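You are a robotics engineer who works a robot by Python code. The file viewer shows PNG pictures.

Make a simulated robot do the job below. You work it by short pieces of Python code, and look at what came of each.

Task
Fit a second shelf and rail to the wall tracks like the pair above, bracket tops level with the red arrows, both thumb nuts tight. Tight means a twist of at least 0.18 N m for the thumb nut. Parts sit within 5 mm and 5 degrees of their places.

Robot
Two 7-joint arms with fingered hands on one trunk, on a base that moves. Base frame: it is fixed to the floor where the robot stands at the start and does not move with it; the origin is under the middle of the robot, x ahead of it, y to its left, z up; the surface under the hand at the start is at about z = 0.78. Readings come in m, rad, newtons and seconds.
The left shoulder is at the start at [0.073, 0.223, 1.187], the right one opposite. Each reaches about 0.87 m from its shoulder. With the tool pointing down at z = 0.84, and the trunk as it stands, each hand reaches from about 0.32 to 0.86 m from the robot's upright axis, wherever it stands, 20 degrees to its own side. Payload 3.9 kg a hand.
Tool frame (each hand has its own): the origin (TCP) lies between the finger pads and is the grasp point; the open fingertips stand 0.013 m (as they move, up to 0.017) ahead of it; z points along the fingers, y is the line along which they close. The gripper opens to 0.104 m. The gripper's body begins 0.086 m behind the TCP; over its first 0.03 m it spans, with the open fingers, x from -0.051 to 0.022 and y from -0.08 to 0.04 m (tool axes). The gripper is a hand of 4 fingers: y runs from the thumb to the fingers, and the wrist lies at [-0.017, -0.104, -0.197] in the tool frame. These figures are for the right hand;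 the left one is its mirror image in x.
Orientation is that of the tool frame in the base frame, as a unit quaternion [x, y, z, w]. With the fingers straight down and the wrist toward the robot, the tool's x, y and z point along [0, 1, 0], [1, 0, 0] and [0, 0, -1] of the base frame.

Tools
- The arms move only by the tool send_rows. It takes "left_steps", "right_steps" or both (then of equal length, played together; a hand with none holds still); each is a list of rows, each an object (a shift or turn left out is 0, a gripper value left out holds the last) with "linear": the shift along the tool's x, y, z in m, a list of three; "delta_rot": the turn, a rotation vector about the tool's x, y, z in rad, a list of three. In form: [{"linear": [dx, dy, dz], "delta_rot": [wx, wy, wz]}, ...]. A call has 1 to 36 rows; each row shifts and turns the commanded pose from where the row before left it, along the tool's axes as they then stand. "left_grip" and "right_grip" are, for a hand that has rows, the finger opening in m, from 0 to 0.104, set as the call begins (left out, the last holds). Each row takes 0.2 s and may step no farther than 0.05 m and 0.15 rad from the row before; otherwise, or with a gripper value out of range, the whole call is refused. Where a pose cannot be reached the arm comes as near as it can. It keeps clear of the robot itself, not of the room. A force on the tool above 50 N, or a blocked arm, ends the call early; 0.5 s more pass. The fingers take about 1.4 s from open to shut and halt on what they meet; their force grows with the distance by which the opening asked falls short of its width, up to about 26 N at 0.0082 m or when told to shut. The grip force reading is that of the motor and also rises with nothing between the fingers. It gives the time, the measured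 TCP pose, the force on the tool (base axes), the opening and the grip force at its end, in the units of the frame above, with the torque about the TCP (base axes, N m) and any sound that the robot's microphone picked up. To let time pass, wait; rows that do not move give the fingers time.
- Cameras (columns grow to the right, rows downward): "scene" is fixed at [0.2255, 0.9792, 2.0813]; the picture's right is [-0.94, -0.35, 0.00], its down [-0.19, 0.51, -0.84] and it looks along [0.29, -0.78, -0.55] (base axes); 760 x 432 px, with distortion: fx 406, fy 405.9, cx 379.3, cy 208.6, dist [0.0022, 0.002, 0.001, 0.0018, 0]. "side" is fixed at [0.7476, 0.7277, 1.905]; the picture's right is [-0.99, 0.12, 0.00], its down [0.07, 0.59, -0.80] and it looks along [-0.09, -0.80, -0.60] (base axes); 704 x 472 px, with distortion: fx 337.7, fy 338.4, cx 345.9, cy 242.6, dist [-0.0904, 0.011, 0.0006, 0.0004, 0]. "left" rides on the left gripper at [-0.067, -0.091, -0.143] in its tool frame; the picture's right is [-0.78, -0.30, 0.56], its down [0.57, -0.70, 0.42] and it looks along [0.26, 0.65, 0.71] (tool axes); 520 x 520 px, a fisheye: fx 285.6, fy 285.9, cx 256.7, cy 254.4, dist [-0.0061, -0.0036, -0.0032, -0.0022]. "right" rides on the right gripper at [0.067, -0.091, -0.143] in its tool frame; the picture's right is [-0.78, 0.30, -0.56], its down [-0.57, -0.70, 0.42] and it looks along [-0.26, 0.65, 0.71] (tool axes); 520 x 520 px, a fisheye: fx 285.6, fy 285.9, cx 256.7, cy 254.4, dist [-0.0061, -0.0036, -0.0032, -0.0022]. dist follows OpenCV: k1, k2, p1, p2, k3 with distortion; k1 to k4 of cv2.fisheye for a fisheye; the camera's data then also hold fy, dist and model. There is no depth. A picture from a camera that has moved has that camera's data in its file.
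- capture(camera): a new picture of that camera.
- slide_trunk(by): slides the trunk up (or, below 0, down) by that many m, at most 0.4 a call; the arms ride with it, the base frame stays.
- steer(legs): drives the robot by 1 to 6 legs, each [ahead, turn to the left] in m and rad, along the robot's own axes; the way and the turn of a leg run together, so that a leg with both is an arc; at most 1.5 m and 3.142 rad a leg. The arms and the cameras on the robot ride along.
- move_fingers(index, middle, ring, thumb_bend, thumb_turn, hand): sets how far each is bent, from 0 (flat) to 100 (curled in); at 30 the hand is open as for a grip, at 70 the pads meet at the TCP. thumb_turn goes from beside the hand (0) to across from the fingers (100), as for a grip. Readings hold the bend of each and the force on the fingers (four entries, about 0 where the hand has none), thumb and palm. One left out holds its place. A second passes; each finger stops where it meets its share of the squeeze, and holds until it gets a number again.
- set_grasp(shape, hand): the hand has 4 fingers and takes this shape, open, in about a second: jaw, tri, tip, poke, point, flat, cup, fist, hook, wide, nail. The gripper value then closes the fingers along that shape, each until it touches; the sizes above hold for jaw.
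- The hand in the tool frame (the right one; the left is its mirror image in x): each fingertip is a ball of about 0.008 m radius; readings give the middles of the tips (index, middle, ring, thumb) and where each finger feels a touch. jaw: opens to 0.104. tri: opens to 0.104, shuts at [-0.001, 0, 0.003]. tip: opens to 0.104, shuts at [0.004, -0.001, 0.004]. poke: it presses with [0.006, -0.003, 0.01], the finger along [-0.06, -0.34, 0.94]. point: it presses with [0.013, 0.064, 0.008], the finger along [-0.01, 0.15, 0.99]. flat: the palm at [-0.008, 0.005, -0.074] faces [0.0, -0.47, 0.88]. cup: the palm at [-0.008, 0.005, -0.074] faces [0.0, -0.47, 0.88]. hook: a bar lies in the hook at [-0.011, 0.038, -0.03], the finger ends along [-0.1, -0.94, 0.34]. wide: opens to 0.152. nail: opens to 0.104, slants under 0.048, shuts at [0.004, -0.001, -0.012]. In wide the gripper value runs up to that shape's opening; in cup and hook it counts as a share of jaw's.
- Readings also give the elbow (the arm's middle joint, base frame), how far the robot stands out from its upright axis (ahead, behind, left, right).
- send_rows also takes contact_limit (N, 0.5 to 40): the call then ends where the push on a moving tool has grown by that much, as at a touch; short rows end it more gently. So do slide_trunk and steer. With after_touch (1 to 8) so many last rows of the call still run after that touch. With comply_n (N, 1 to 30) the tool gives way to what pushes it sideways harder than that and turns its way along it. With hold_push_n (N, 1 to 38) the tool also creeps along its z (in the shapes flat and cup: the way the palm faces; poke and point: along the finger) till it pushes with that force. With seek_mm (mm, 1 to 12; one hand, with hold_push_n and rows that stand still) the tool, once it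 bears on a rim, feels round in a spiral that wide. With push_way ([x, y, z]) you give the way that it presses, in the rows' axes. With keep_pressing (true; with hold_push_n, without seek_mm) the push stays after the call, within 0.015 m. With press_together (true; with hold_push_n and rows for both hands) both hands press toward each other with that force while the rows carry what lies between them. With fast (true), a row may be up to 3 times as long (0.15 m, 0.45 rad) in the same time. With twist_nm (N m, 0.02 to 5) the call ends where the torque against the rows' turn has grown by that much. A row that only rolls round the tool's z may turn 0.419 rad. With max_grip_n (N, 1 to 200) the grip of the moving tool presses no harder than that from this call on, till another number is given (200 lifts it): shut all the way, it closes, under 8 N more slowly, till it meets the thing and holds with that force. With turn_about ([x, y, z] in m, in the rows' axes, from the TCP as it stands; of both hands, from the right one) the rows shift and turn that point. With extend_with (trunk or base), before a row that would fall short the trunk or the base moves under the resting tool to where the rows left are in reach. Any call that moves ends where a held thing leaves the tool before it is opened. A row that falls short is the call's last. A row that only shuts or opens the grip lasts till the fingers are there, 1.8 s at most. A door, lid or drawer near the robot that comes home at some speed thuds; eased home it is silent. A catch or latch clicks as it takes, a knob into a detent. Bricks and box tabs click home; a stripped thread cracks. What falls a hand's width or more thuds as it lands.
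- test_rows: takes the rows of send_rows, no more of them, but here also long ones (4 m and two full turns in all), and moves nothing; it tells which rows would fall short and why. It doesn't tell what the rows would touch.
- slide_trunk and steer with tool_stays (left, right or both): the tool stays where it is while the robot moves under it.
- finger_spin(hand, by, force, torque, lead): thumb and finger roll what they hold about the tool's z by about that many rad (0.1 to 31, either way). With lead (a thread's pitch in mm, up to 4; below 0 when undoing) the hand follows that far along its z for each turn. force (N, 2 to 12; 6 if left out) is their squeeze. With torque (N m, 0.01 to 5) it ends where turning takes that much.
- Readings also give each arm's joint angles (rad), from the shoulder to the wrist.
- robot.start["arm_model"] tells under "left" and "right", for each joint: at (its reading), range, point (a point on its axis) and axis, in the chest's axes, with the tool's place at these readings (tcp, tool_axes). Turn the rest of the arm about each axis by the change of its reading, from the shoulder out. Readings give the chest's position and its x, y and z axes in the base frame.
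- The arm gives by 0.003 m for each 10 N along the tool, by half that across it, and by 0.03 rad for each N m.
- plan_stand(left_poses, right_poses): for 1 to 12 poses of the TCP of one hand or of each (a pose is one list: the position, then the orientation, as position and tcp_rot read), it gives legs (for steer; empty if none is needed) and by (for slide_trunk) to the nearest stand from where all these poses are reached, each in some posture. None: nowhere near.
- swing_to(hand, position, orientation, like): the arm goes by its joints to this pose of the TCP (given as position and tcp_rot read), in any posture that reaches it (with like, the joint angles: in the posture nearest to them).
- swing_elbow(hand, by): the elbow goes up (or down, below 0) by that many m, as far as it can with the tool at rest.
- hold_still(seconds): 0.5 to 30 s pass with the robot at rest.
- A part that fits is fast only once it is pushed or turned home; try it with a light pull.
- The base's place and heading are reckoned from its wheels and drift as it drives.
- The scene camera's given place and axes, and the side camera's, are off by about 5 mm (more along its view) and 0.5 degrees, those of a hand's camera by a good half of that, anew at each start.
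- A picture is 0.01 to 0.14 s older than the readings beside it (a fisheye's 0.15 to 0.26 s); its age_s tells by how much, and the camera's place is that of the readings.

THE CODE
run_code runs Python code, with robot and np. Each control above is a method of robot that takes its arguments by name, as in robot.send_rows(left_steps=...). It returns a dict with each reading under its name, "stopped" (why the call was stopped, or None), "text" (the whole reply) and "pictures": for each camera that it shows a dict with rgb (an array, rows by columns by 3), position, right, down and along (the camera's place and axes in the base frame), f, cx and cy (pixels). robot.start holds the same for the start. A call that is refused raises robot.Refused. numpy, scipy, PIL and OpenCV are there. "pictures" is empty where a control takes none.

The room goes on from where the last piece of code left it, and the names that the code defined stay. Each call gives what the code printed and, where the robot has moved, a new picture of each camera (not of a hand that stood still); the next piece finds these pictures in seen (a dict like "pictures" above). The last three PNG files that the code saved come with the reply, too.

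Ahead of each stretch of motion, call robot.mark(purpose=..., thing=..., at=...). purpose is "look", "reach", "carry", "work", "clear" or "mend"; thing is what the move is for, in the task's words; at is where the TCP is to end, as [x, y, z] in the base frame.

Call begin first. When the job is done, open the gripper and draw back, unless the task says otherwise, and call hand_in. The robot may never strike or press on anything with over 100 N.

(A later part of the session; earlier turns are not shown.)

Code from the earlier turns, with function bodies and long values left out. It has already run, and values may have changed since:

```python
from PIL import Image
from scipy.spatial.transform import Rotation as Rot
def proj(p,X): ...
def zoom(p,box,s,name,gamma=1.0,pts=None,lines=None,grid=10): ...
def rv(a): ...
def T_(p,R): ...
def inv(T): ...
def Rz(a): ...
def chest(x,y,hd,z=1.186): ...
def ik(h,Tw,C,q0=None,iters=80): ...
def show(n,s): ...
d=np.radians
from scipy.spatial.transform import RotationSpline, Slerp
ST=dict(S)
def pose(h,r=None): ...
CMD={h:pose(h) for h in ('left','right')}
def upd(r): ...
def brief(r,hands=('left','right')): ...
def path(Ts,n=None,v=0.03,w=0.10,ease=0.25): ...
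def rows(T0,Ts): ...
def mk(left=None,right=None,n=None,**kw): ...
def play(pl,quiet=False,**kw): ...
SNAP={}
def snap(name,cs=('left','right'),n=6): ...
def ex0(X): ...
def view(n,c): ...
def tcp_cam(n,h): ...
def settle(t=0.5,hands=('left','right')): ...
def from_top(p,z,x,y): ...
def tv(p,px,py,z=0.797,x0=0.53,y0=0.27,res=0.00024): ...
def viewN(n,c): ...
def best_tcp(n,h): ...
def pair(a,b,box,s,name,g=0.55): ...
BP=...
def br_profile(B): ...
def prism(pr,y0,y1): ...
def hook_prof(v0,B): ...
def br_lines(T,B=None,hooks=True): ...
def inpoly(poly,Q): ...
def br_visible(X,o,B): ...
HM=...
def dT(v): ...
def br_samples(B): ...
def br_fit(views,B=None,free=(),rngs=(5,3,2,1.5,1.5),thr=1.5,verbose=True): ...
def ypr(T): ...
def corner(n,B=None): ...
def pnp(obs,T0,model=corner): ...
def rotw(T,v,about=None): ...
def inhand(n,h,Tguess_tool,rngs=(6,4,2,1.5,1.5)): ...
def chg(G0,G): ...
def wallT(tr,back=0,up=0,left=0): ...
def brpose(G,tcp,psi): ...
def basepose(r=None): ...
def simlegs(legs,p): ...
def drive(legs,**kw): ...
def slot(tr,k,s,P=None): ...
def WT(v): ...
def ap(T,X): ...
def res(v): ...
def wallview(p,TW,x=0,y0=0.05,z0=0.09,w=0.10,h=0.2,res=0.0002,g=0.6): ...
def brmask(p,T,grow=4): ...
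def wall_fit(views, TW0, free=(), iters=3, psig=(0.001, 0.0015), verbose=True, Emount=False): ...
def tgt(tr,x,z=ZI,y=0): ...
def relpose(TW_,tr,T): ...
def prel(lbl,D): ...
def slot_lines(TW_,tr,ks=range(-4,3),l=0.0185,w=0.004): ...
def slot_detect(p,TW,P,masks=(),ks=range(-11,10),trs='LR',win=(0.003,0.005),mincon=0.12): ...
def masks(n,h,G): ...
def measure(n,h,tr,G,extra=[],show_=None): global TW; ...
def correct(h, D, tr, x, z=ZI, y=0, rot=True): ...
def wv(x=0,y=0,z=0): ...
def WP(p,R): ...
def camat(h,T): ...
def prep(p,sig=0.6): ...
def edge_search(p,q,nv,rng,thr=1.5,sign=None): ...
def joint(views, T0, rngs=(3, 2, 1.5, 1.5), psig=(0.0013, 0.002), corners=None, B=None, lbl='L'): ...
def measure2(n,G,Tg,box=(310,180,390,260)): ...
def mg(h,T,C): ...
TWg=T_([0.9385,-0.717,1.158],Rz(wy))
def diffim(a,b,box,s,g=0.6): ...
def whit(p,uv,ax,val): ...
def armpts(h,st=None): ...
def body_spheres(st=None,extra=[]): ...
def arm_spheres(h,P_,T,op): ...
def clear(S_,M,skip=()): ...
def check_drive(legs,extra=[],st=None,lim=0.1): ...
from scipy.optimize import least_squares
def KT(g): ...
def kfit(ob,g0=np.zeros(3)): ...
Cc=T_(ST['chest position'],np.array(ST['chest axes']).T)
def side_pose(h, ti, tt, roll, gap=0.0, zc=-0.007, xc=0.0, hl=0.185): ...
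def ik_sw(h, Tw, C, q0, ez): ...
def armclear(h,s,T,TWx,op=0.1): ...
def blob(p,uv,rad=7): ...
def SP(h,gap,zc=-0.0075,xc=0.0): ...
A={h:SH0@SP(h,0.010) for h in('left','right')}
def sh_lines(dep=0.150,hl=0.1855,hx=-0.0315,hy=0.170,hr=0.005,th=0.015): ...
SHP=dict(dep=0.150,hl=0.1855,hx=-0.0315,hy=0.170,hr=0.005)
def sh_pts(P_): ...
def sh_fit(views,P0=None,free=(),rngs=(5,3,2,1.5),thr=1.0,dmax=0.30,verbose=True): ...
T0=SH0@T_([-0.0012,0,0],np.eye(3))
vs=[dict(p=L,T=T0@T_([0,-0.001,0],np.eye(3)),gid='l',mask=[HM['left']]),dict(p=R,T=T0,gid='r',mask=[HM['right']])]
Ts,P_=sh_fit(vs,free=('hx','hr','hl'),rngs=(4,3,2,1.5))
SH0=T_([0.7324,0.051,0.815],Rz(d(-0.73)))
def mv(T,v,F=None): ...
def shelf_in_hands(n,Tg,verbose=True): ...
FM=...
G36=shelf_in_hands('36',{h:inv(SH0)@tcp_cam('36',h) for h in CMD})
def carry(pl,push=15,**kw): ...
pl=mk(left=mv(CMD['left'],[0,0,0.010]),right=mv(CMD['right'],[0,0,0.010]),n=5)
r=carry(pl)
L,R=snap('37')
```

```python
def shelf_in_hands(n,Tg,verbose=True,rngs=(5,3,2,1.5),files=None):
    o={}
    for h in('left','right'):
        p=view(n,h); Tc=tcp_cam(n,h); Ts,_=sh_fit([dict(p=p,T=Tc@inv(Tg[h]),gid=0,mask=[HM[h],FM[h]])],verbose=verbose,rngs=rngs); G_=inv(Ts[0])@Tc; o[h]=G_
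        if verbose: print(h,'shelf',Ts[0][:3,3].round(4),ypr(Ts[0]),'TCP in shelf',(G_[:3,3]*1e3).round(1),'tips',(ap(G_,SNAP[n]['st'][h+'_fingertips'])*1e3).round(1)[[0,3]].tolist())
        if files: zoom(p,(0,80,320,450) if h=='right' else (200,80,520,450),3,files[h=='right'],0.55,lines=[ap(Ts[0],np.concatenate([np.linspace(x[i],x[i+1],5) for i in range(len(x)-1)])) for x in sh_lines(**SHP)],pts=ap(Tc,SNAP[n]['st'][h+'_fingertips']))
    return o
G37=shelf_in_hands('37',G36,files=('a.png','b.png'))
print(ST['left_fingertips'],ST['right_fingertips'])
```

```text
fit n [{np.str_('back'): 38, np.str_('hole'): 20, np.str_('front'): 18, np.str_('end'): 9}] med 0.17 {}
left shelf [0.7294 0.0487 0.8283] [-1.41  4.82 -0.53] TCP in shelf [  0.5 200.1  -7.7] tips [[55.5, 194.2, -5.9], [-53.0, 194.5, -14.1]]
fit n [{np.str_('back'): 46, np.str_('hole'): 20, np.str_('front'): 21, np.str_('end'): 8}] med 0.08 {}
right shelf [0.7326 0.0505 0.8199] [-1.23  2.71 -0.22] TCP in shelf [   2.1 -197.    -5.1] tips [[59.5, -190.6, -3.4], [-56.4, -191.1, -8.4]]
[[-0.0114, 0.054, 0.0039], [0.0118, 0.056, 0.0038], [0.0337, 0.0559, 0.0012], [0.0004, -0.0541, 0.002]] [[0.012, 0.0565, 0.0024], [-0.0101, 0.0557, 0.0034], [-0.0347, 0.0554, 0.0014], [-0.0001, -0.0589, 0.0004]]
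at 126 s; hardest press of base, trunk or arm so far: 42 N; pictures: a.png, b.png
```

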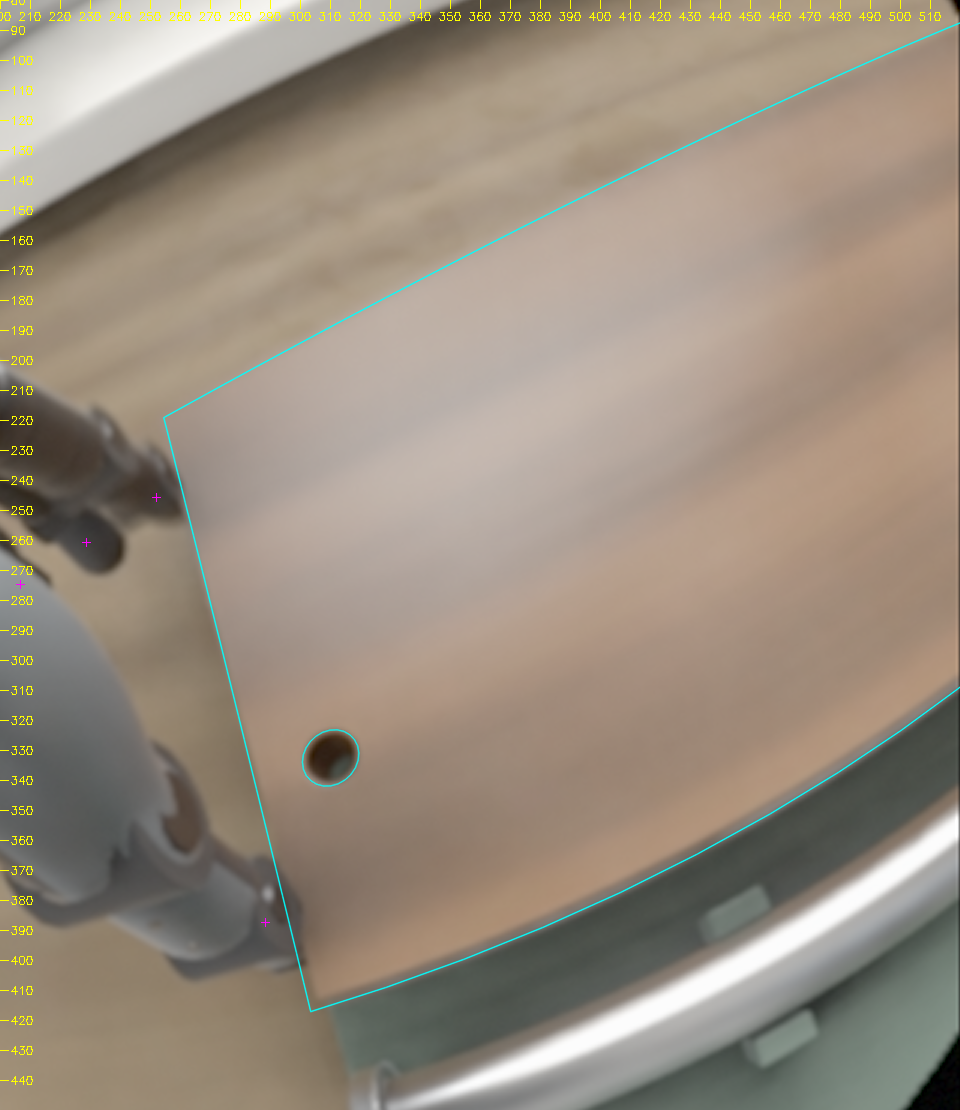

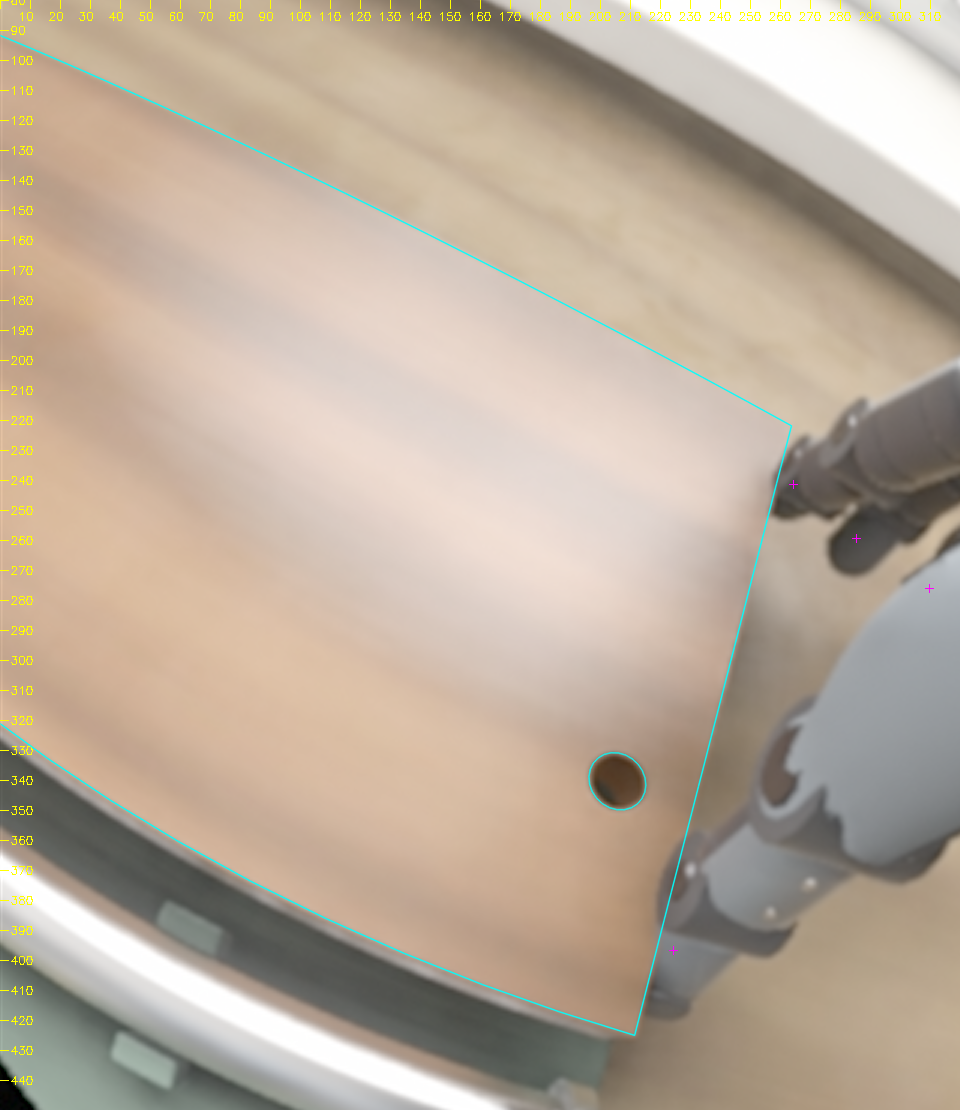

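```python
Tg={'right':G37['right'],'left':inv(tcp_cam('37','right')@inv(G37['right']))@tcp_cam('37','left')}
Tg['left']=T_([0.001,0,0.0],np.eye(3))@Tg['left']
p=view('37','left'); Tc=tcp_cam('37','left')
Ts,_=sh_fit([dict(p=p,T=Tc@inv(Tg['left']),gid=0,mask=[HM['left'],FM['left']],skip=['front'])],rngs=(5,3,2))
Tg['left']=inv(Ts[0])@Tc; print(Ts[0][:3,3].round(4),ypr(Ts[0]))
G37=shelf_in_hands('37',Tg,rngs=(1.5,1.5))
ims=[]
for n in('36','37'):
    ims+=[zoom(view(n,'left'),(225,210,295,280),6,None,0.5,grid=0),zoom(view(n,'left'),(250,355,320,425),6,None,0.5,grid=0),zoom(view(n,'right'),(230,205,300,275),6,None,0.6,grid=0),zoom(view(n,'right'),(190,360,260,430),6,None,0.6,grid=0)]
Image.fromarray(np.vstack([np.hstack(ims[:4]),np.hstack(ims[4:])])).save('a.png')
```

```text
fit n [{np.str_('back'): 40, np.str_('hole'): 20, np.str_('front'): 0, np.str_('end'): 12}] med 0.15 {}
[0.7335 0.0502 0.8211] [-1.08  2.41 -0.22]
fit n [{np.str_('back'): 37, np.str_('hole'): 20, np.str_('front'): 23, np.str_('end'): 12}] med 0.09 {}
left shelf [0.7328 0.05   0.8223] [-1.18  2.69 -0.35] TCP in shelf [ -2.7 198.6  -2.4] tips [[52.3, 192.6, -2.6], [-56.3, 193.2, -6.9]]
fit n [{np.str_('back'): 46, np.str_('hole'): 20, np.str_('front'): 21, np.str_('end'): 8}] med 0.08 {}
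right shelf [0.7326 0.0505 0.8199] [-1.23  2.71 -0.22] TCP in shelf [   2.1 -197.    -5.1] tips [[59.5, -190.6, -3.4], [-56.4, -191.1, -8.4]]
at 126 s; hardest press of base, trunk or arm so far: 42 N; pictures: a.png
```

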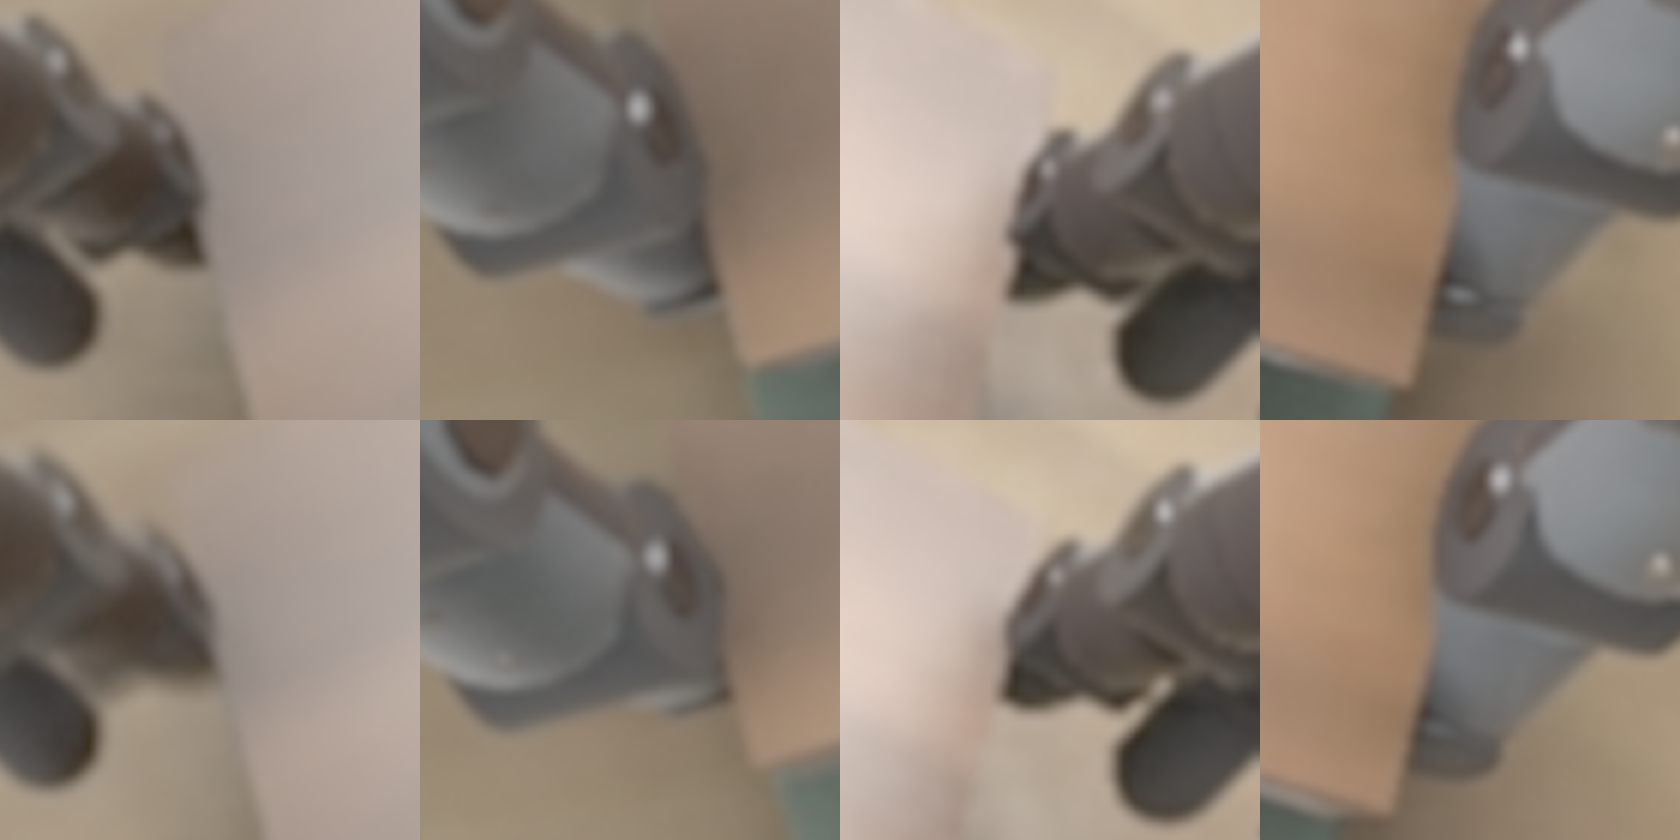

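```python
r=settle(1.0); brief(r); print(r['left_fingertips'],r['right_fingertips'],r['left_bend'],r['right_bend'])
L,R=snap('38',n=3); G38=shelf_in_hands('38',G37,rngs=(2.5,1.5,1.5))
ims=[]
for n in('37','38'):
    ims+=[zoom(view(n,'left'),(225,210,295,280),6,None,0.5,grid=0),zoom(view(n,'left'),(250,355,320,425),6,None,0.5,grid=0),zoom(view(n,'right'),(230,205,300,275),6,None,0.6,grid=0),zoom(view(n,'right'),(190,360,260,430),6,None,0.6,grid=0)]
Image.fromarray(np.vstack([np.hstack(ims[:4]),np.hstack(ims[4:])])).save('a.png')
```

```text
settled t 127.0 {'left': ([-1.02, 15.26, -2.61], [0.06, -0.02, -0.51], 0.0928, [2.9, 0.0, 0.0, 0.0, 12.6, 0.1]), 'right': ([0.84, -15.49, -2.66], [0.02, 0.06, 0.11], 0.0969, [6.4, 0.0, 0.1, 0.0, 8.9, 0.0])}
t 127.0 stopped: None | base [0.1372, -0.0326, 0.039] chest [0.138, -0.0318, 1.3958]
left [0.7329, 0.2492, 0.8189] dev [-1.3  1.1 -1.6] [0.5 0.7 1.2] F [-0.5, 15.4, -2.5] M [0.06, -0.02, -0.51] open 0.0928 grip 0.0 ff [2.9, 0.0, 0.0, 0.0, 12.6, 0.1] q [ 0.31  0.52 -0.69  1.13  0.31 -0.53  0.74]
right [0.7279, -0.1459, 0.8158] dev [-1.1 -1.8 -3.3] [ 0.3 -0.7  0.3] F [0.2, -15.7, -2.0] M [0.02, 0.06, 0.11] open 0.0969 grip 0.1 ff [6.4, 0.0, 0.1, 0.0, 8.9, 0.0] q [ 0.25  0.23 -0.63  1.14 -0.16 -0.71  1.05]
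   left_mean force : [-1.02, 15.26, -2.61]
   left_touch : [[-0.0179, 0.0555, 0.0032], None, None, [-0.0067, -0.0528, 0.0022]]
   right_mean force : [0.84, -15.49, -2.66]
   right_touch : [[0.0169, 0.055, 0.003], None, None, [0.0072, -0.059, -0.0014]]
   hardest press of base, trunk or arm so far : 42 N
   stops so far : 1
[[-0.0115, 0.0579, 0.0026], [0.0118, 0.056, 0.0038], [0.0337, 0.0559, 0.0012], [-0.0005, -0.0526, 0.0027]] [[0.0125, 0.0562, 0.004], [-0.0101, 0.0557, 0.0034], [-0.0347, 0.0554, 0.0014], [0.0003, -0.0595, -0.0001]] [32.0, 33.0, 33.0, 38.0, 98.0] [32.0, 33.0, 33.0, 18.0, 98.0]
fit n [{np.str_('back'): 41, np.str_('hole'): 11, np.str_('front'): 22, np.str_('end'): 13}] med 0.09 {}
left shelf [0.7297 0.0487 0.8227] [-1.88  3.19 -0.4 ] TCP in shelf [ -2.6 199.3  -2.2] tips [[56.2, 193.9, -0.4], [-54.6, 192.8, -7.6]]
fit n [{np.str_('back'): 47, np.str_('hole'): 20, np.str_('front'): 21, np.str_('end'): 11}] med 0.09 {}
right shelf [0.733  0.0502 0.8178] [-1.63  3.43 -0.39] TCP in shelf [   3.4 -197.2   -4.9] tips [[60.6, -189.8, -4.0], [-55.7, -191.2, -8.3]]
at 127 s; hardest press of base, trunk or arm so far: 42 N; pictures: scene, left, side, a.png
```

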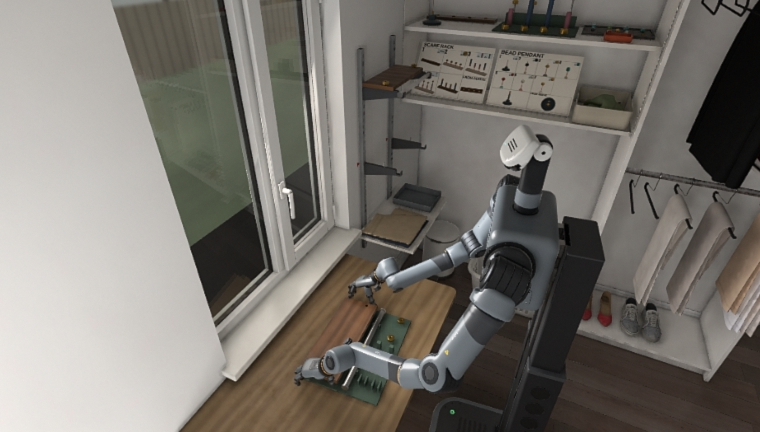

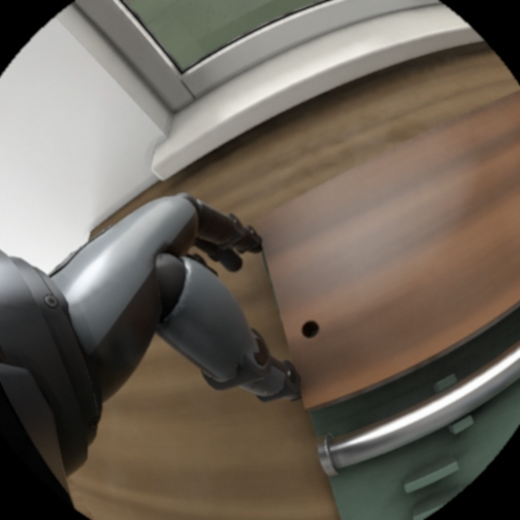

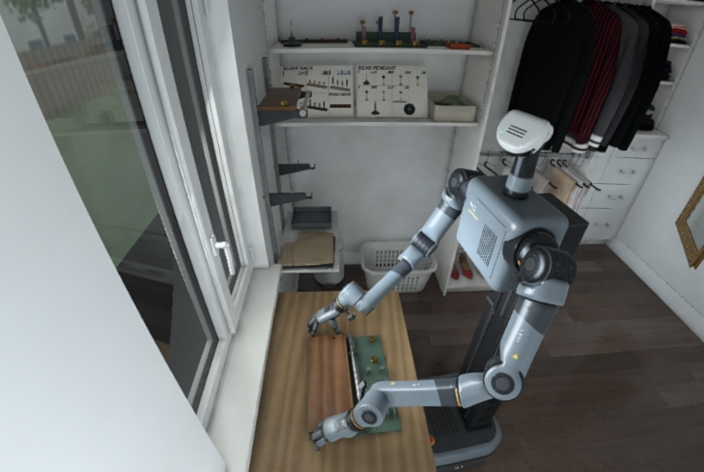

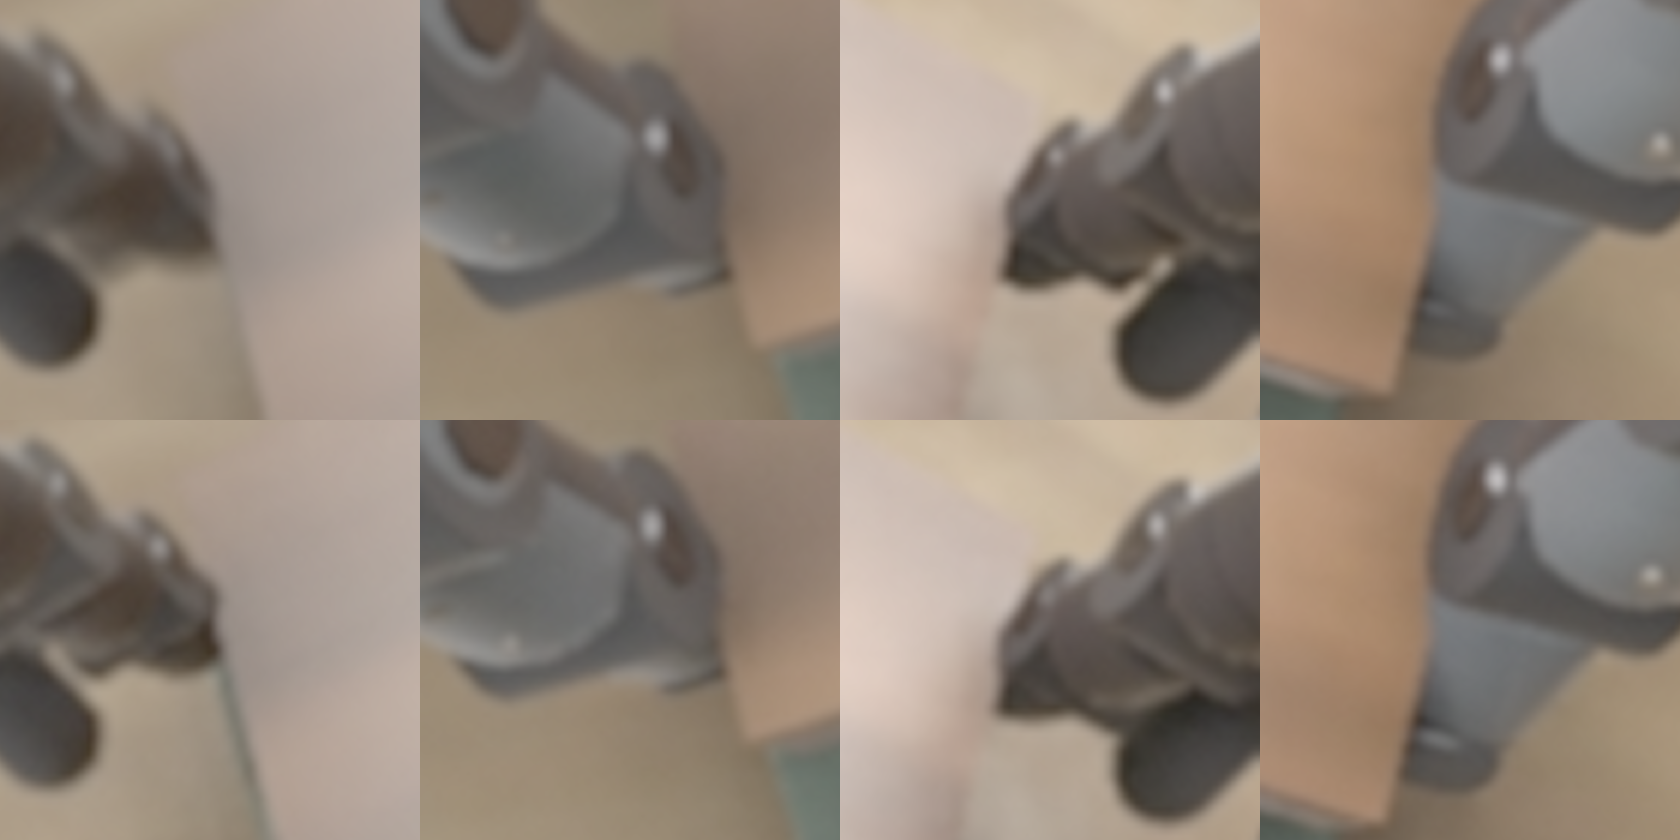

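```python
robot.mark(purpose='mend',thing='shelf',at=mv(CMD['left'],[0,0.012,-0.008])[:3,3].tolist())
pl=mk(left=mv(CMD['left'],[0,0,-0.008]),right=mv(CMD['right'],[0,0,-0.007]),n=3,ease=0)
for h,s in(('left',1),('right',-1)): pl[h]+=[pl[h][-1]]+path([pl[h][-1],mv(pl[h][-1],[0,s*0.014,0.002])],n=3,ease=0); pl[h]+=[pl[h][-1]]*2
r=play(pl)
for h in CMD: CMD[h][:3,3]=pose(h,r)[:3,3]
L,R=snap('39'); G39=shelf_in_hands('39',{h:inv(SH0)@tcp_cam('39',h) for h in CMD},rngs=(7,4,2,1.5),files=('a.png','b.png'))
print(BP)
```

```text
t 129.3 stopped: None | base [0.1372, -0.0326, 0.039] chest [0.1365, -0.0317, 1.3966]
left [0.7333, 0.2542, 0.8135] dev [-1.1 -7.9 -1. ] [ 0.2 -0.2  0.5] F [-0.3, 2.3, 0.0] M [-0.01, 0.01, -0.18] open 0.0906 grip 0.0 ff [0.0, 0.0, 0.1, 0.0, 2.3, 0.0] q [ 0.32  0.52 -0.68  1.11  0.33 -0.5   0.74]
right [0.7289, -0.1502, 0.8136] dev [ 0.1  7.9 -0.5] [-0.   0.  -0.2] F [0.6, -1.0, -0.6] M [-0.01, -0.02, 0.09] open 0.096 grip 0.0 ff [0.3, 0.0, 0.0, 0.1, 1.6, 0.0] q [ 0.25  0.24 -0.63  1.13 -0.15 -0.68  1.04]
   left_mean force : [-0.7, 3.46, -0.34]
   left_touch : [None, None, None, [-0.0137, -0.0522, 0.0047]]
   right_mean force : [0.15, -2.52, -0.49]
   right_touch : [[0.0192, 0.0551, 0.0052], None, None, [0.0091, -0.0625, -0.0006]]
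   left joints allow a turn about the tool's z of : [0.349, -1.571]
   right joints allow a turn about the tool's z of : [1.396, -0.698]
   hardest press of base, trunk or arm so far : 42 N
   stops so far : 1
fit n [{np.str_('back'): 44, np.str_('hole'): 3, np.str_('front'): 18, np.str_('end'): 25}] med 0.17 {}
left shelf [0.732  0.0546 0.8046] [ -2.87 -10.16  -1.38] TCP in shelf [ -6.  197.8  15.9] tips [[49.0, 193.2, 2.9], [-55.0, 183.3, 22.7]]
fit n [{np.str_('back'): 47, np.str_('hole'): 20, np.str_('front'): 21, np.str_('end'): 24}] med 0.1 {}
right shelf [0.7343 0.0487 0.8153] [-1.7  -0.03 -0.03] TCP in shelf [   2.2 -199.9   -2.8] tips [[57.4, -192.7, -5.1], [-59.8, -192.3, -2.7]]
{'w': 0.0156, 'h': 0.0628569, 'flat': 0.012, 'u1': 0.1661289, 'hb': 0.0294921, 'n0': 0.17228549999999998, 'n1': 0.1941315, 'nd': 0.021845999999999997, 'L': 0.20078459999999998, 'ch': 0.006, 'stud': 0.1087335, 'sl': 0.024825, 'hk': 0.008, 'td': 0.002, 'tw': 0.002}
at 129 s; hardest press of base, trunk or arm so far: 42 N; pictures: scene, right, left, side, a.png, b.png
```

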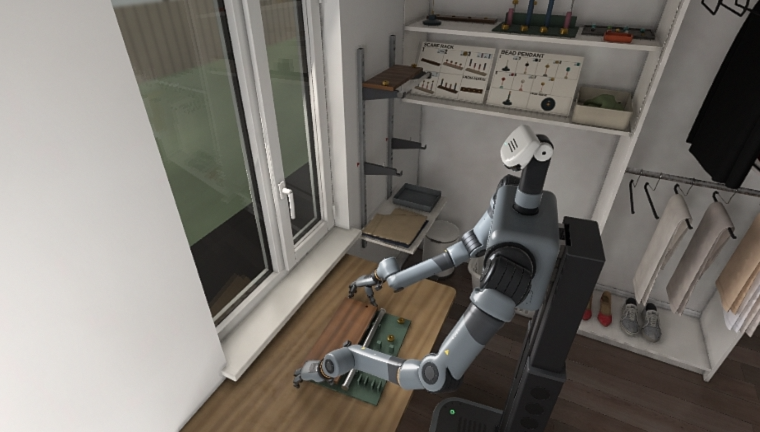

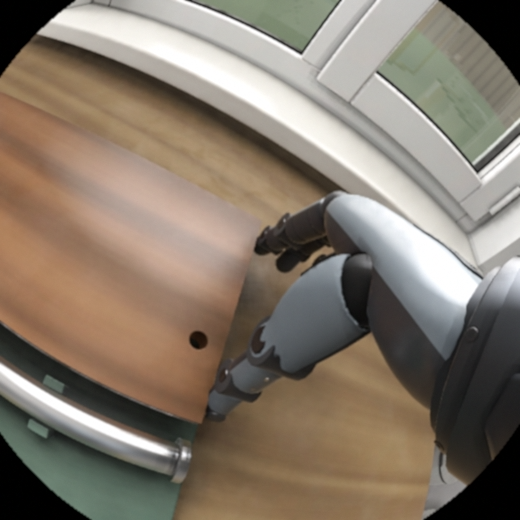

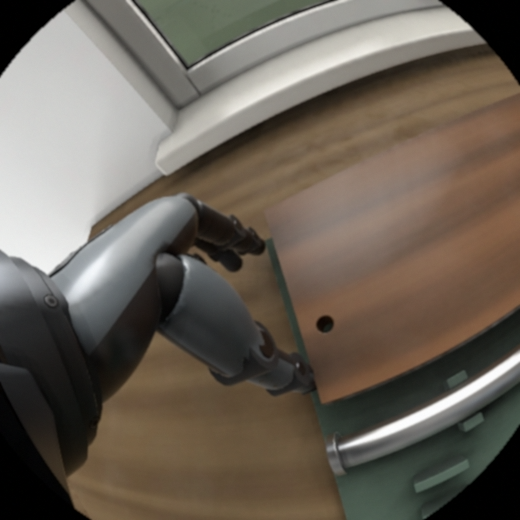

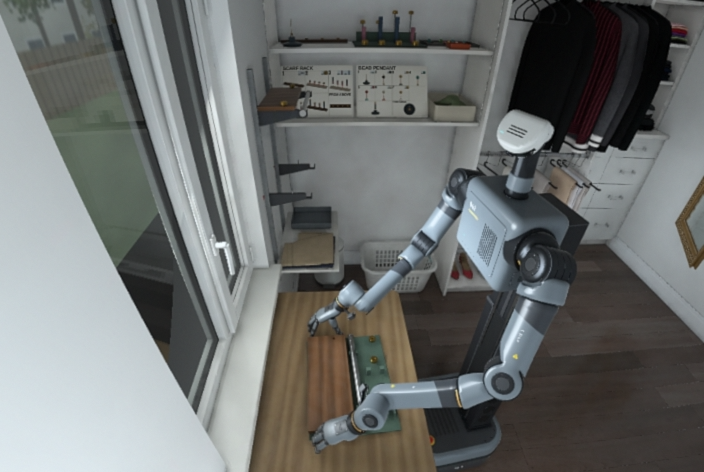

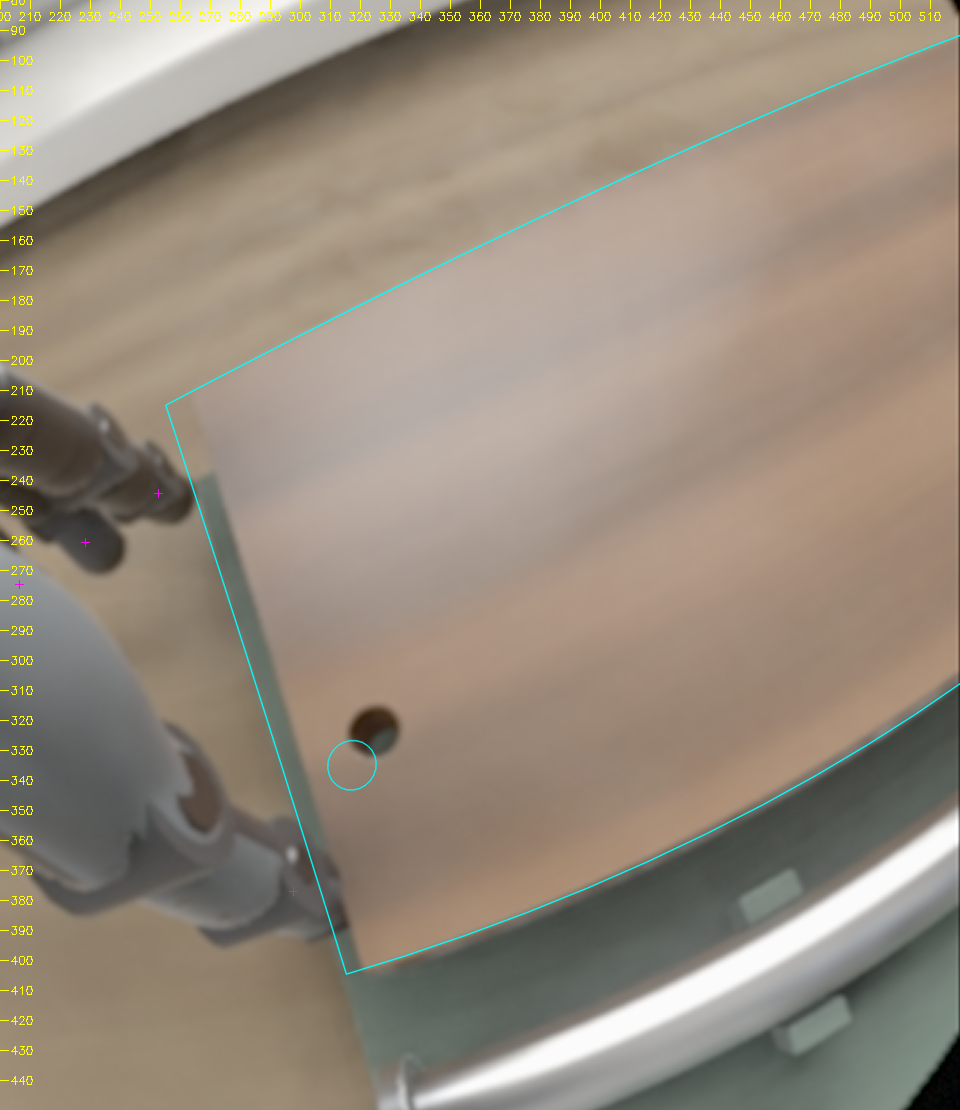

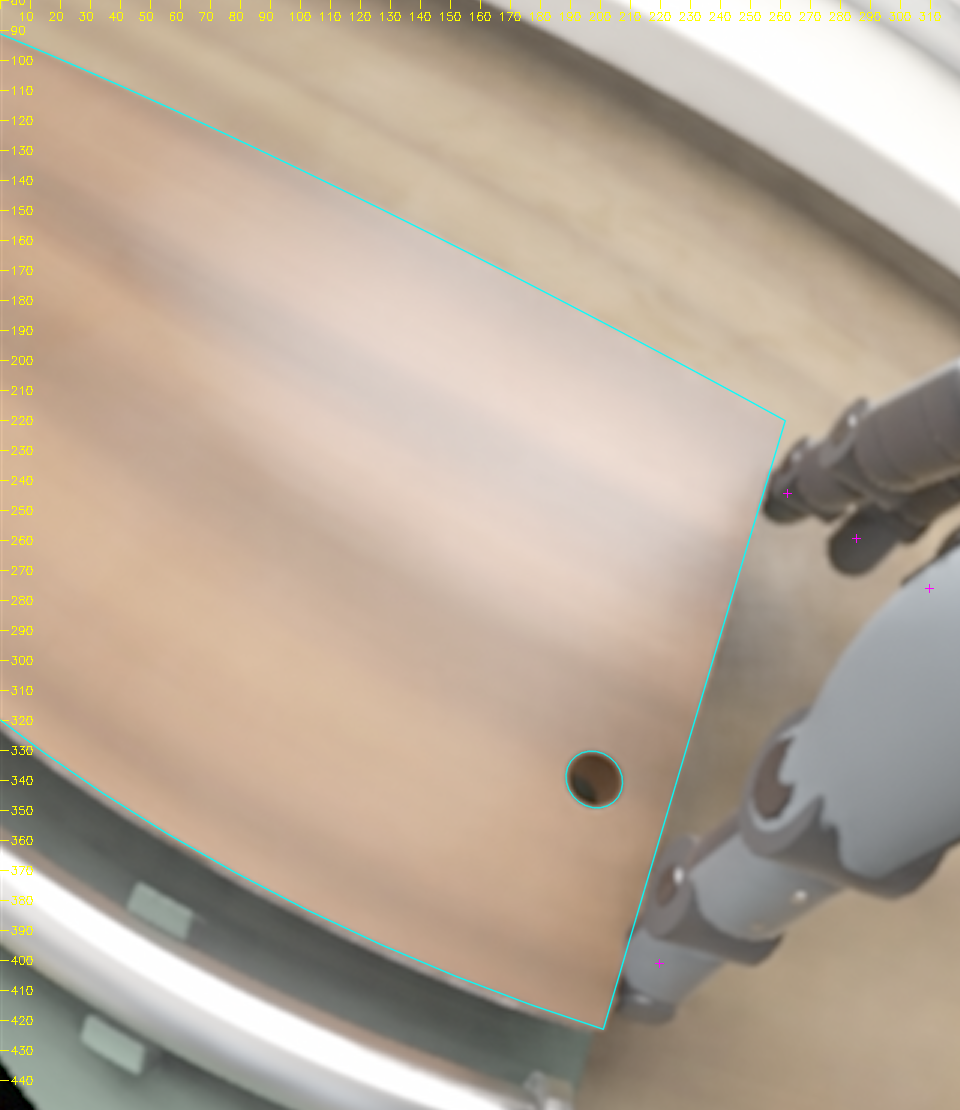

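```python
SH0=T_([0.7343,0.0487,0.8153],Rz(d(-1.7)))
def pinch_pose(h,tau,beta,yf,a,b,xc):
    # TCP in the shelf frame; middle fingertip centre (tool y=yf) lies a outside and b below the lower edge, at shelf x=xc
    s=-1 if h=='right' else 1
    y=np.array([0,s*np.cos(tau),-np.sin(tau)]); z=np.array([0,-s*np.sin(tau),-np.cos(tau)]); Rm=np.c_[np.cross(y,z),y,z]@rv([0,-s*beta,0])
    return T_(np.array([xc,s*(0.185+a),-0.015-b])-Rm@[s*0.011,yf,0.005],Rm)
GR=pinch_pose('right',d(45),d(8),0.0205,0.0045,0.006,-0.012); GL=pinch_pose('left',d(45),d(8),0.0205,0.0045,0.006,-0.012)
pp=[[0.008,.0205,.005],[-.011,.0205,.005],[-.031,.0205,.001],[0,-.0205,.003],[-0.017,-0.104,-0.197],[0.067,-0.091,-0.143]]
print(ap(GR,pp).round(4)); print(ap(GL,np.array(pp)*[-1,1,1]).round(4))
print('table'); 
for h,G_ in(('left',GL),('right',GR)):
    s=ik(h,SH0@G_,Cc,ST[h+'_joint angles']); show(h,s)
for bx,by,hd,cz in [(0.20,-0.66,-15,1.396),(0.20,-0.66,-15,1.48),(0.15,-0.67,-12,1.48),(0.18,-0.70,-8,1.48),(0.15,-0.70,-5,1.48),(0.15,-0.70,-5,1.396)]:
    C=chest(bx,by,d(hd),cz); print(bx,by,hd,cz)
    for p in((-0.077,-0.17,0.017),(-0.077,-0.17,0.055),(-0.16,-0.15,0.07)):
        T=TWg@T_(p,np.eye(3))@GR
        s=ik_sw('right',T,C,np.array([0.7,0.3,-0.3,1.4,0.3,-1.6,1.6]),1.1); print('  R',p,'err',s['err'],'m',s['margin'],np.round(s['q'],2),'elbow',ap(inv(TWg),[s['elbow']])[0].round(3),armclear('right',s,T,TWg,0.025))
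        s=ik('left',TWg@T_(p,np.eye(3))@GL,C,np.array([0.7,0.5,-0.5,1.4,0.3,-1.6,2.0])); print('  L',s['err'],s['margin'],np.round(s['q'],2),ap(inv(TWg),[s['elbow']])[0].round(3))
```

```text
[[ 0.0068 -0.1914 -0.0191]
 [-0.012  -0.1895 -0.021 ]
 [-0.0324 -0.1903 -0.0202]
 [-0.0014 -0.163   0.0105]
 [-0.0461 -0.2423  0.2079]
 [ 0.0446 -0.222   0.1692]]
[[ 0.0068  0.1914 -0.0191]
 [-0.012   0.1895 -0.021 ]
 [-0.0324  0.1903 -0.0202]
 [-0.0014  0.163   0.0105]
 [-0.0461  0.2423  0.2079]
 [ 0.0446  0.222   0.1692]]
table
left err 0.0 m 0.67 q [ 0.55  0.26 -0.29  0.75  0.58 -1.11  1.68] el [0.38 0.25 1.17] wr [0.7  0.29 1.02]
right err 0.0 m 0.47 q [ 0.4   0.07 -0.32  0.98  0.3  -1.17  2.04] el [ 0.36 -0.25  1.14] wr [ 0.68 -0.19  1.02]
0.2 -0.66 -15 1.396
  R (-0.077, -0.17, 0.017) err 0.0007 m 0.13 [ 1.    0.29  0.04  1.    0.43 -1.88  1.64] elbow [-0.445 -0.319  0.121] {'closet shelf': (0.032, 'right wrist'), 'closet things': (0.031, 'right wrist')}
  L 0.0 0.32 [ 0.9   0.77 -0.69  1.67  1.15 -1.68  2.68] [-0.37   0.308  0.14 ]
  R (-0.077, -0.17, 0.055) err 0.0008 m 0.06 [ 1.05  0.31  0.05  1.01  0.45 -1.95  1.66] elbow [-0.438 -0.321  0.137] {'closet shelf': (0.04, 'right wrist'), 'closet things': (0.031, 'right wrist'), 'upR': (0.038, 'right wrist'), 'upper': (0.054, 'right wrist')}
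  L 0.0 0.26 [ 1.1   0.93 -0.87  1.69  1.37 -1.59  2.74] [-0.36   0.326  0.202]
  R (-0.16, -0.15, 0.07) err 0.0006 m 0.0 [ 0.78  0.67 -0.24  1.63  1.02 -2.01  2.07] elbow [-0.513 -0.417  0.107] {'closet shelf': (0.028, 'right fore'), 'closet things': (0.041, 'right fore'), 'upR': (0.015, 'right wrist'), 'upper': (0.033, 'right wrist')}
  L 0.0 0.08 [ 1.13  1.23 -0.97  2.08  1.54 -1.48  2.92] [-0.397  0.387  0.25 ]
0.2 -0.66 -15 1.48
  R (-0.077, -0.17, 0.017) err 0.001 m 0.3 [ 0.91  0.26  0.    0.91  0.43 -1.7   1.61] elbow [-0.458 -0.316  0.181] {'closet shelf': (0.032, 'right wrist'), 'closet things': (0.031, 'right wrist')}
  L 0.0 0.24 [ 0.64  0.39 -0.4   1.53  0.66 -1.77  2.43] [-0.414  0.24   0.125]
  R (-0.077, -0.17, 0.055) err 0.001 m 0.22 [ 0.95  0.27  0.03  0.97  0.42 -1.79  1.63] elbow [-0.453 -0.317  0.189] {'closet shelf': (0.041, 'right wrist'), 'closet things': (0.031, 'right wrist'), 'upR': (0.038, 'right wrist'), 'upper': (0.054, 'right wrist')}
  L 0.0 0.25 [ 0.74  0.56 -0.51  1.6   0.87 -1.76  2.55] [-0.393  0.272  0.161]
  R (-0.16, -0.15, 0.07) err 0.0005 m 0.0 [ 0.64  0.34 -0.05  1.55  0.57 -2.01  1.82] elbow [-0.518 -0.345  0.125] {'closet things': (0.05, 'right wrist'), 'upR': (0.014, 'right wrist'), 'upper': (0.032, 'right wrist')}
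  L 0.0 0.2 [ 0.63  0.86 -0.6   2.03  1.08 -1.71  2.8 ] [-0.421  0.355  0.185]
0.15 -0.67 -12 1.48
  R (-0.077, -0.17, 0.017) err 0.0025 m 0.49 [ 1.1   0.38 -0.27  0.58  0.71 -1.52  1.65] elbow [-0.467 -0.327  0.237] {'closet shelf': (0.033, 'right wrist'), 'closet things': (0.031, 'right wrist')}
  L 0.0 0.34 [ 0.83  0.32 -0.41  1.2   0.67 -1.67  2.3 ] [-0.441  0.205  0.16 ]
  R (-0.077, -0.17, 0.055) err 0.0022 m 0.38 [ 1.11  0.37 -0.17  0.66  0.62 -1.62  1.65] elbow [-0.465 -0.327  0.241] {'closet shelf': (0.041, 'right wrist'), 'closet things': (0.031, 'right wrist'), 'upR': (0.038, 'right fore'), 'upper': (0.054, 'right wrist')}
  L 0.0 0.31 [ 0.9   0.42 -0.49  1.27  0.82 -1.7   2.38] [-0.429  0.225  0.183]
  R (-0.16, -0.15, 0.07) err 0.0005 m 0.03 [ 0.77  0.21  0.1   1.33  0.34 -1.98  1.69] elbow [-0.518 -0.312  0.142] {'closet things': (0.05, 'right wrist'), 'upR': (0.014, 'right wrist'), 'upper': (0.032, 'right wrist')}
  L 0.0 0.33 [ 0.78  0.77 -0.66  1.78  1.09 -1.67  2.67] [-0.457  0.325  0.196]
0.18 -0.7 -8 1.48
  R (-0.077, -0.17, 0.017) err 0.0007 m 0.24 [ 0.81  0.28  0.09  1.06  0.37 -1.77  1.67] elbow [-0.458 -0.333  0.157] {'closet shelf': (0.032, 'right wrist'), 'closet things': (0.03, 'right wrist')}
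  L 0.0 0.33 [ 0.79  0.39 -0.52  1.36  0.76 -1.68  2.36] [-0.433  0.221  0.155]
  R (-0.077, -0.17, 0.055) err 0.0007 m 0.16 [ 0.85  0.29  0.11  1.11  0.37 -1.85  1.68] elbow [-0.451 -0.335  0.167] {'closet shelf': (0.04, 'right wrist'), 'closet things': (0.03, 'right wrist'), 'upR': (0.038, 'right wrist'), 'upper': (0.054, 'right wrist')}
  L 0.0 0.33 [ 0.88  0.51 -0.62  1.42  0.94 -1.68  2.45] [-0.419  0.246  0.186]
  R (-0.16, -0.15, 0.07) err 0.0005 m 0.0 [ 0.55  0.43 -0.05  1.66  0.65 -2.01  1.95] elbow [-0.519 -0.386  0.118] {'closet shelf': (0.05, 'right fore'), 'closet things': (0.05, 'right wrist'), 'upR': (0.014, 'right wrist'), 'upper': (0.033, 'right wrist')}
  L 0.0 0.31 [ 0.79  0.84 -0.73  1.89  1.15 -1.63  2.69] [-0.453  0.333  0.208]
0.15 -0.7 -5 1.48
  R (-0.077, -0.17, 0.017) err 0.001 m 0.3 [ 0.87  0.35  0.08  0.93  0.41 -1.7   1.67] elbow [-0.462 -0.335  0.178] {'closet shelf': (0.032, 'right wrist'), 'closet things': (0.031, 'right wrist')}
  L 0.0 0.41 [ 0.95  0.28 -0.53  1.08  0.76 -1.6   2.25] [-0.45   0.192  0.183]
  R (-0.077, -0.17, 0.055) err 0.001 m 0.22 [ 0.9   0.36  0.1   0.98  0.41 -1.79  1.68] elbow [-0.457 -0.336  0.187] {'closet shelf': (0.04, 'right wrist'), 'closet things': (0.031, 'right wrist'), 'upR': (0.038, 'right wrist'), 'upper': (0.054, 'right wrist')}
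  L 0.0 0.37 [ 1.01  0.36 -0.6   1.15  0.88 -1.64  2.32] [-0.441  0.209  0.203]
  R (-0.16, -0.15, 0.07) err 0.0005 m 0.0 [ 0.6   0.39  0.04  1.55  0.55 -2.01  1.87] elbow [-0.519 -0.364  0.123] {'closet things': (0.05, 'right wrist'), 'upR': (0.014, 'right wrist'), 'upper': (0.032, 'right wrist')}
  L 0.0 0.37 [ 0.89  0.71 -0.76  1.7   1.13 -1.63  2.6 ] [-0.475  0.309  0.21 ]
0.15 -0.7 -5 1.396
  R (-0.077, -0.17, 0.017) err 0.0007 m 0.13 [ 0.96  0.38  0.11  1.01  0.42 -1.88  1.7 ] elbow [-0.449 -0.338  0.119] {'closet shelf': (0.032, 'right wrist'), 'closet things': (0.03, 'right wrist')}
  L 0.0 0.35 [ 1.11  0.47 -0.71  1.21  1.07 -1.65  2.4 ] [-0.43   0.23   0.155]
  R (-0.077, -0.17, 0.055) err 0.0008 m 0.06 [ 1.01  0.4   0.11  1.02  0.44 -1.94  1.72] elbow [-0.441 -0.339  0.135] {'closet shelf': (0.04, 'right wrist'), 'closet things': (0.03, 'right wrist'), 'upR': (0.038, 'right wrist'), 'upper': (0.054, 'right wrist')}
  L 0.0 0.37 [ 1.22  0.57 -0.83  1.23  1.24 -1.64  2.45] [-0.422  0.244  0.193]
  R (-0.16, -0.15, 0.07) err 0.0006 m 0.0 [ 0.71  0.73 -0.15  1.63  1.01 -2.01  2.13] elbow [-0.51  -0.437  0.105] {'closet shelf': (0.012, 'right fore'), 'closet things': (0.029, 'right fore'), 'upR': (0.015, 'right wrist'), 'upper': (0.033, 'right wrist')}
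  L 0.0 0.31 [ 1.29  0.97 -1.08  1.74  1.53 -1.49  2.69] [-0.459  0.336  0.246]
at 129 s; hardest press of base, trunk or arm so far: 42 N; pictures: none, as the robot has not moved
```

```python
def PP(h,a,b,xc=-0.012,yf=0.024): return pinch_pose(h,d(45),d(8),yf,a,b,xc)
def mixR(T0,T1,f,p): return T_(p,Slerp([0,1],Rot.from_matrix([T0[:3,:3],T1[:3,:3]]))(f).as_matrix())
via={}
for h,s in(('left',1),('right',-1)):
    E_=SH0@PP(h,0.014,0.002); T0=CMD[h]
    via[h]=[mv(T0,[0,s*0.016,0.012]),mixR(T0,E_,0.08,mv(T0,[0,s*0.018,0.036])[:3,3]),mixR(T0,E_,0.5,(mv(T0,[0,s*0.010,0.052])[:3,3])),mixR(T0,E_,0.93,mv(E_,[0,s*0.008,0.026])[:3,3]),E_]
pl=mk(left=via['left'],right=via['right'],v=0.014,w=0.125,ease=0.15)
for h in pl:
    print(h,len(pl[h])); m=-1 if h=='left' else 1
    for i,T in enumerate(pl[h]):
        o=max(0.024,0.056-0.008*max(0,i-1)); X=ap(inv(SH0)@T,[[m*.01,o,.004],[m*-.033,o,0],[0,-o,.002]])
        if h=='right': print((X*1e3).round(0).tolist())
    pl[h]+=[pl[h][-1]]*3
r=robot.test_rows(**{h+'_steps':rows(CMD[h],x) for h,x in pl.items()}); print(r['text'][:400])
```

```text
left 17
right 17
[[57.0, -196.0, -2.0], [53.0, -239.0, -4.0], [-55.0, -196.0, -2.0]]
[[57.0, -203.0, 3.0], [53.0, -246.0, 2.0], [-55.0, -203.0, 3.0]]
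[[49.0, -211.0, 15.0], [44.0, -254.0, 13.0], [-47.0, -209.0, 17.0]]
[[42.0, -215.0, 29.0], [32.0, -257.0, 25.0], [-39.0, -208.0, 33.0]]
[[34.0, -215.0, 32.0], [19.0, -256.0, 27.0], [-30.0, -205.0, 39.0]]
[[26.0, -214.0, 35.0], [7.0, -252.0, 29.0], [-21.0, -203.0, 43.0]]
[[26.0, -215.0, 37.0], [2.0, -250.0, 30.0], [-19.0, -199.0, 48.0]]
[[25.0, -216.0, 38.0], [-3.0, -248.0, 30.0], [-18.0, -196.0, 52.0]]
[[23.0, -216.0, 37.0], [-8.0, -244.0, 29.0], [-16.0, -192.0, 54.0]]
[[22.0, -216.0, 34.0], [-14.0, -239.0, 26.0], [-14.0, -188.0, 54.0]]
[[19.0, -215.0, 30.0], [-19.0, -234.0, 22.0], [-11.0, -185.0, 53.0]]
[[17.0, -213.0, 24.0], [-23.0, -227.0, 18.0], [-9.0, -181.0, 51.0]]
[[14.0, -212.0, 19.0], [-28.0, -221.0, 14.0], [-7.0, -179.0, 48.0]]
[[11.0, -210.0, 13.0], [-32.0, -213.0, 9.0], [-4.0, -176.0, 45.0]]
[[10.0, -205.0, -2.0], [-33.0, -206.0, -4.0], [-3.0, -171.0, 31.0]]
[[9.0, -203.0, -11.0], [-34.0, -202.0, -13.0], [-2.0, -169.0, 23.0]]
[[9.0, -202.0, -14.0], [-34.0, -200.0, -16.0], [-2.0, -168.0, 20.0]]
every row is in reach
left fingertips at the last pose, as now bent (base frame): [[0.754, 0.271, 0.781], [0.731, 0.271, 0.778], [0.708, 0.271, 0.778], [0.746, 0.197, 0.856]]
right fingertips at the last pose, as now bent (base frame): [[0.738, -0.176, 0.781], [0.715, -0.174, 0.778], [0.692, -0.172, 0.778], [0.73, -0.095, 0.865]]
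at 129 s; hardest press of base, trunk or arm so far: 42 N; pictures: scene, side
```

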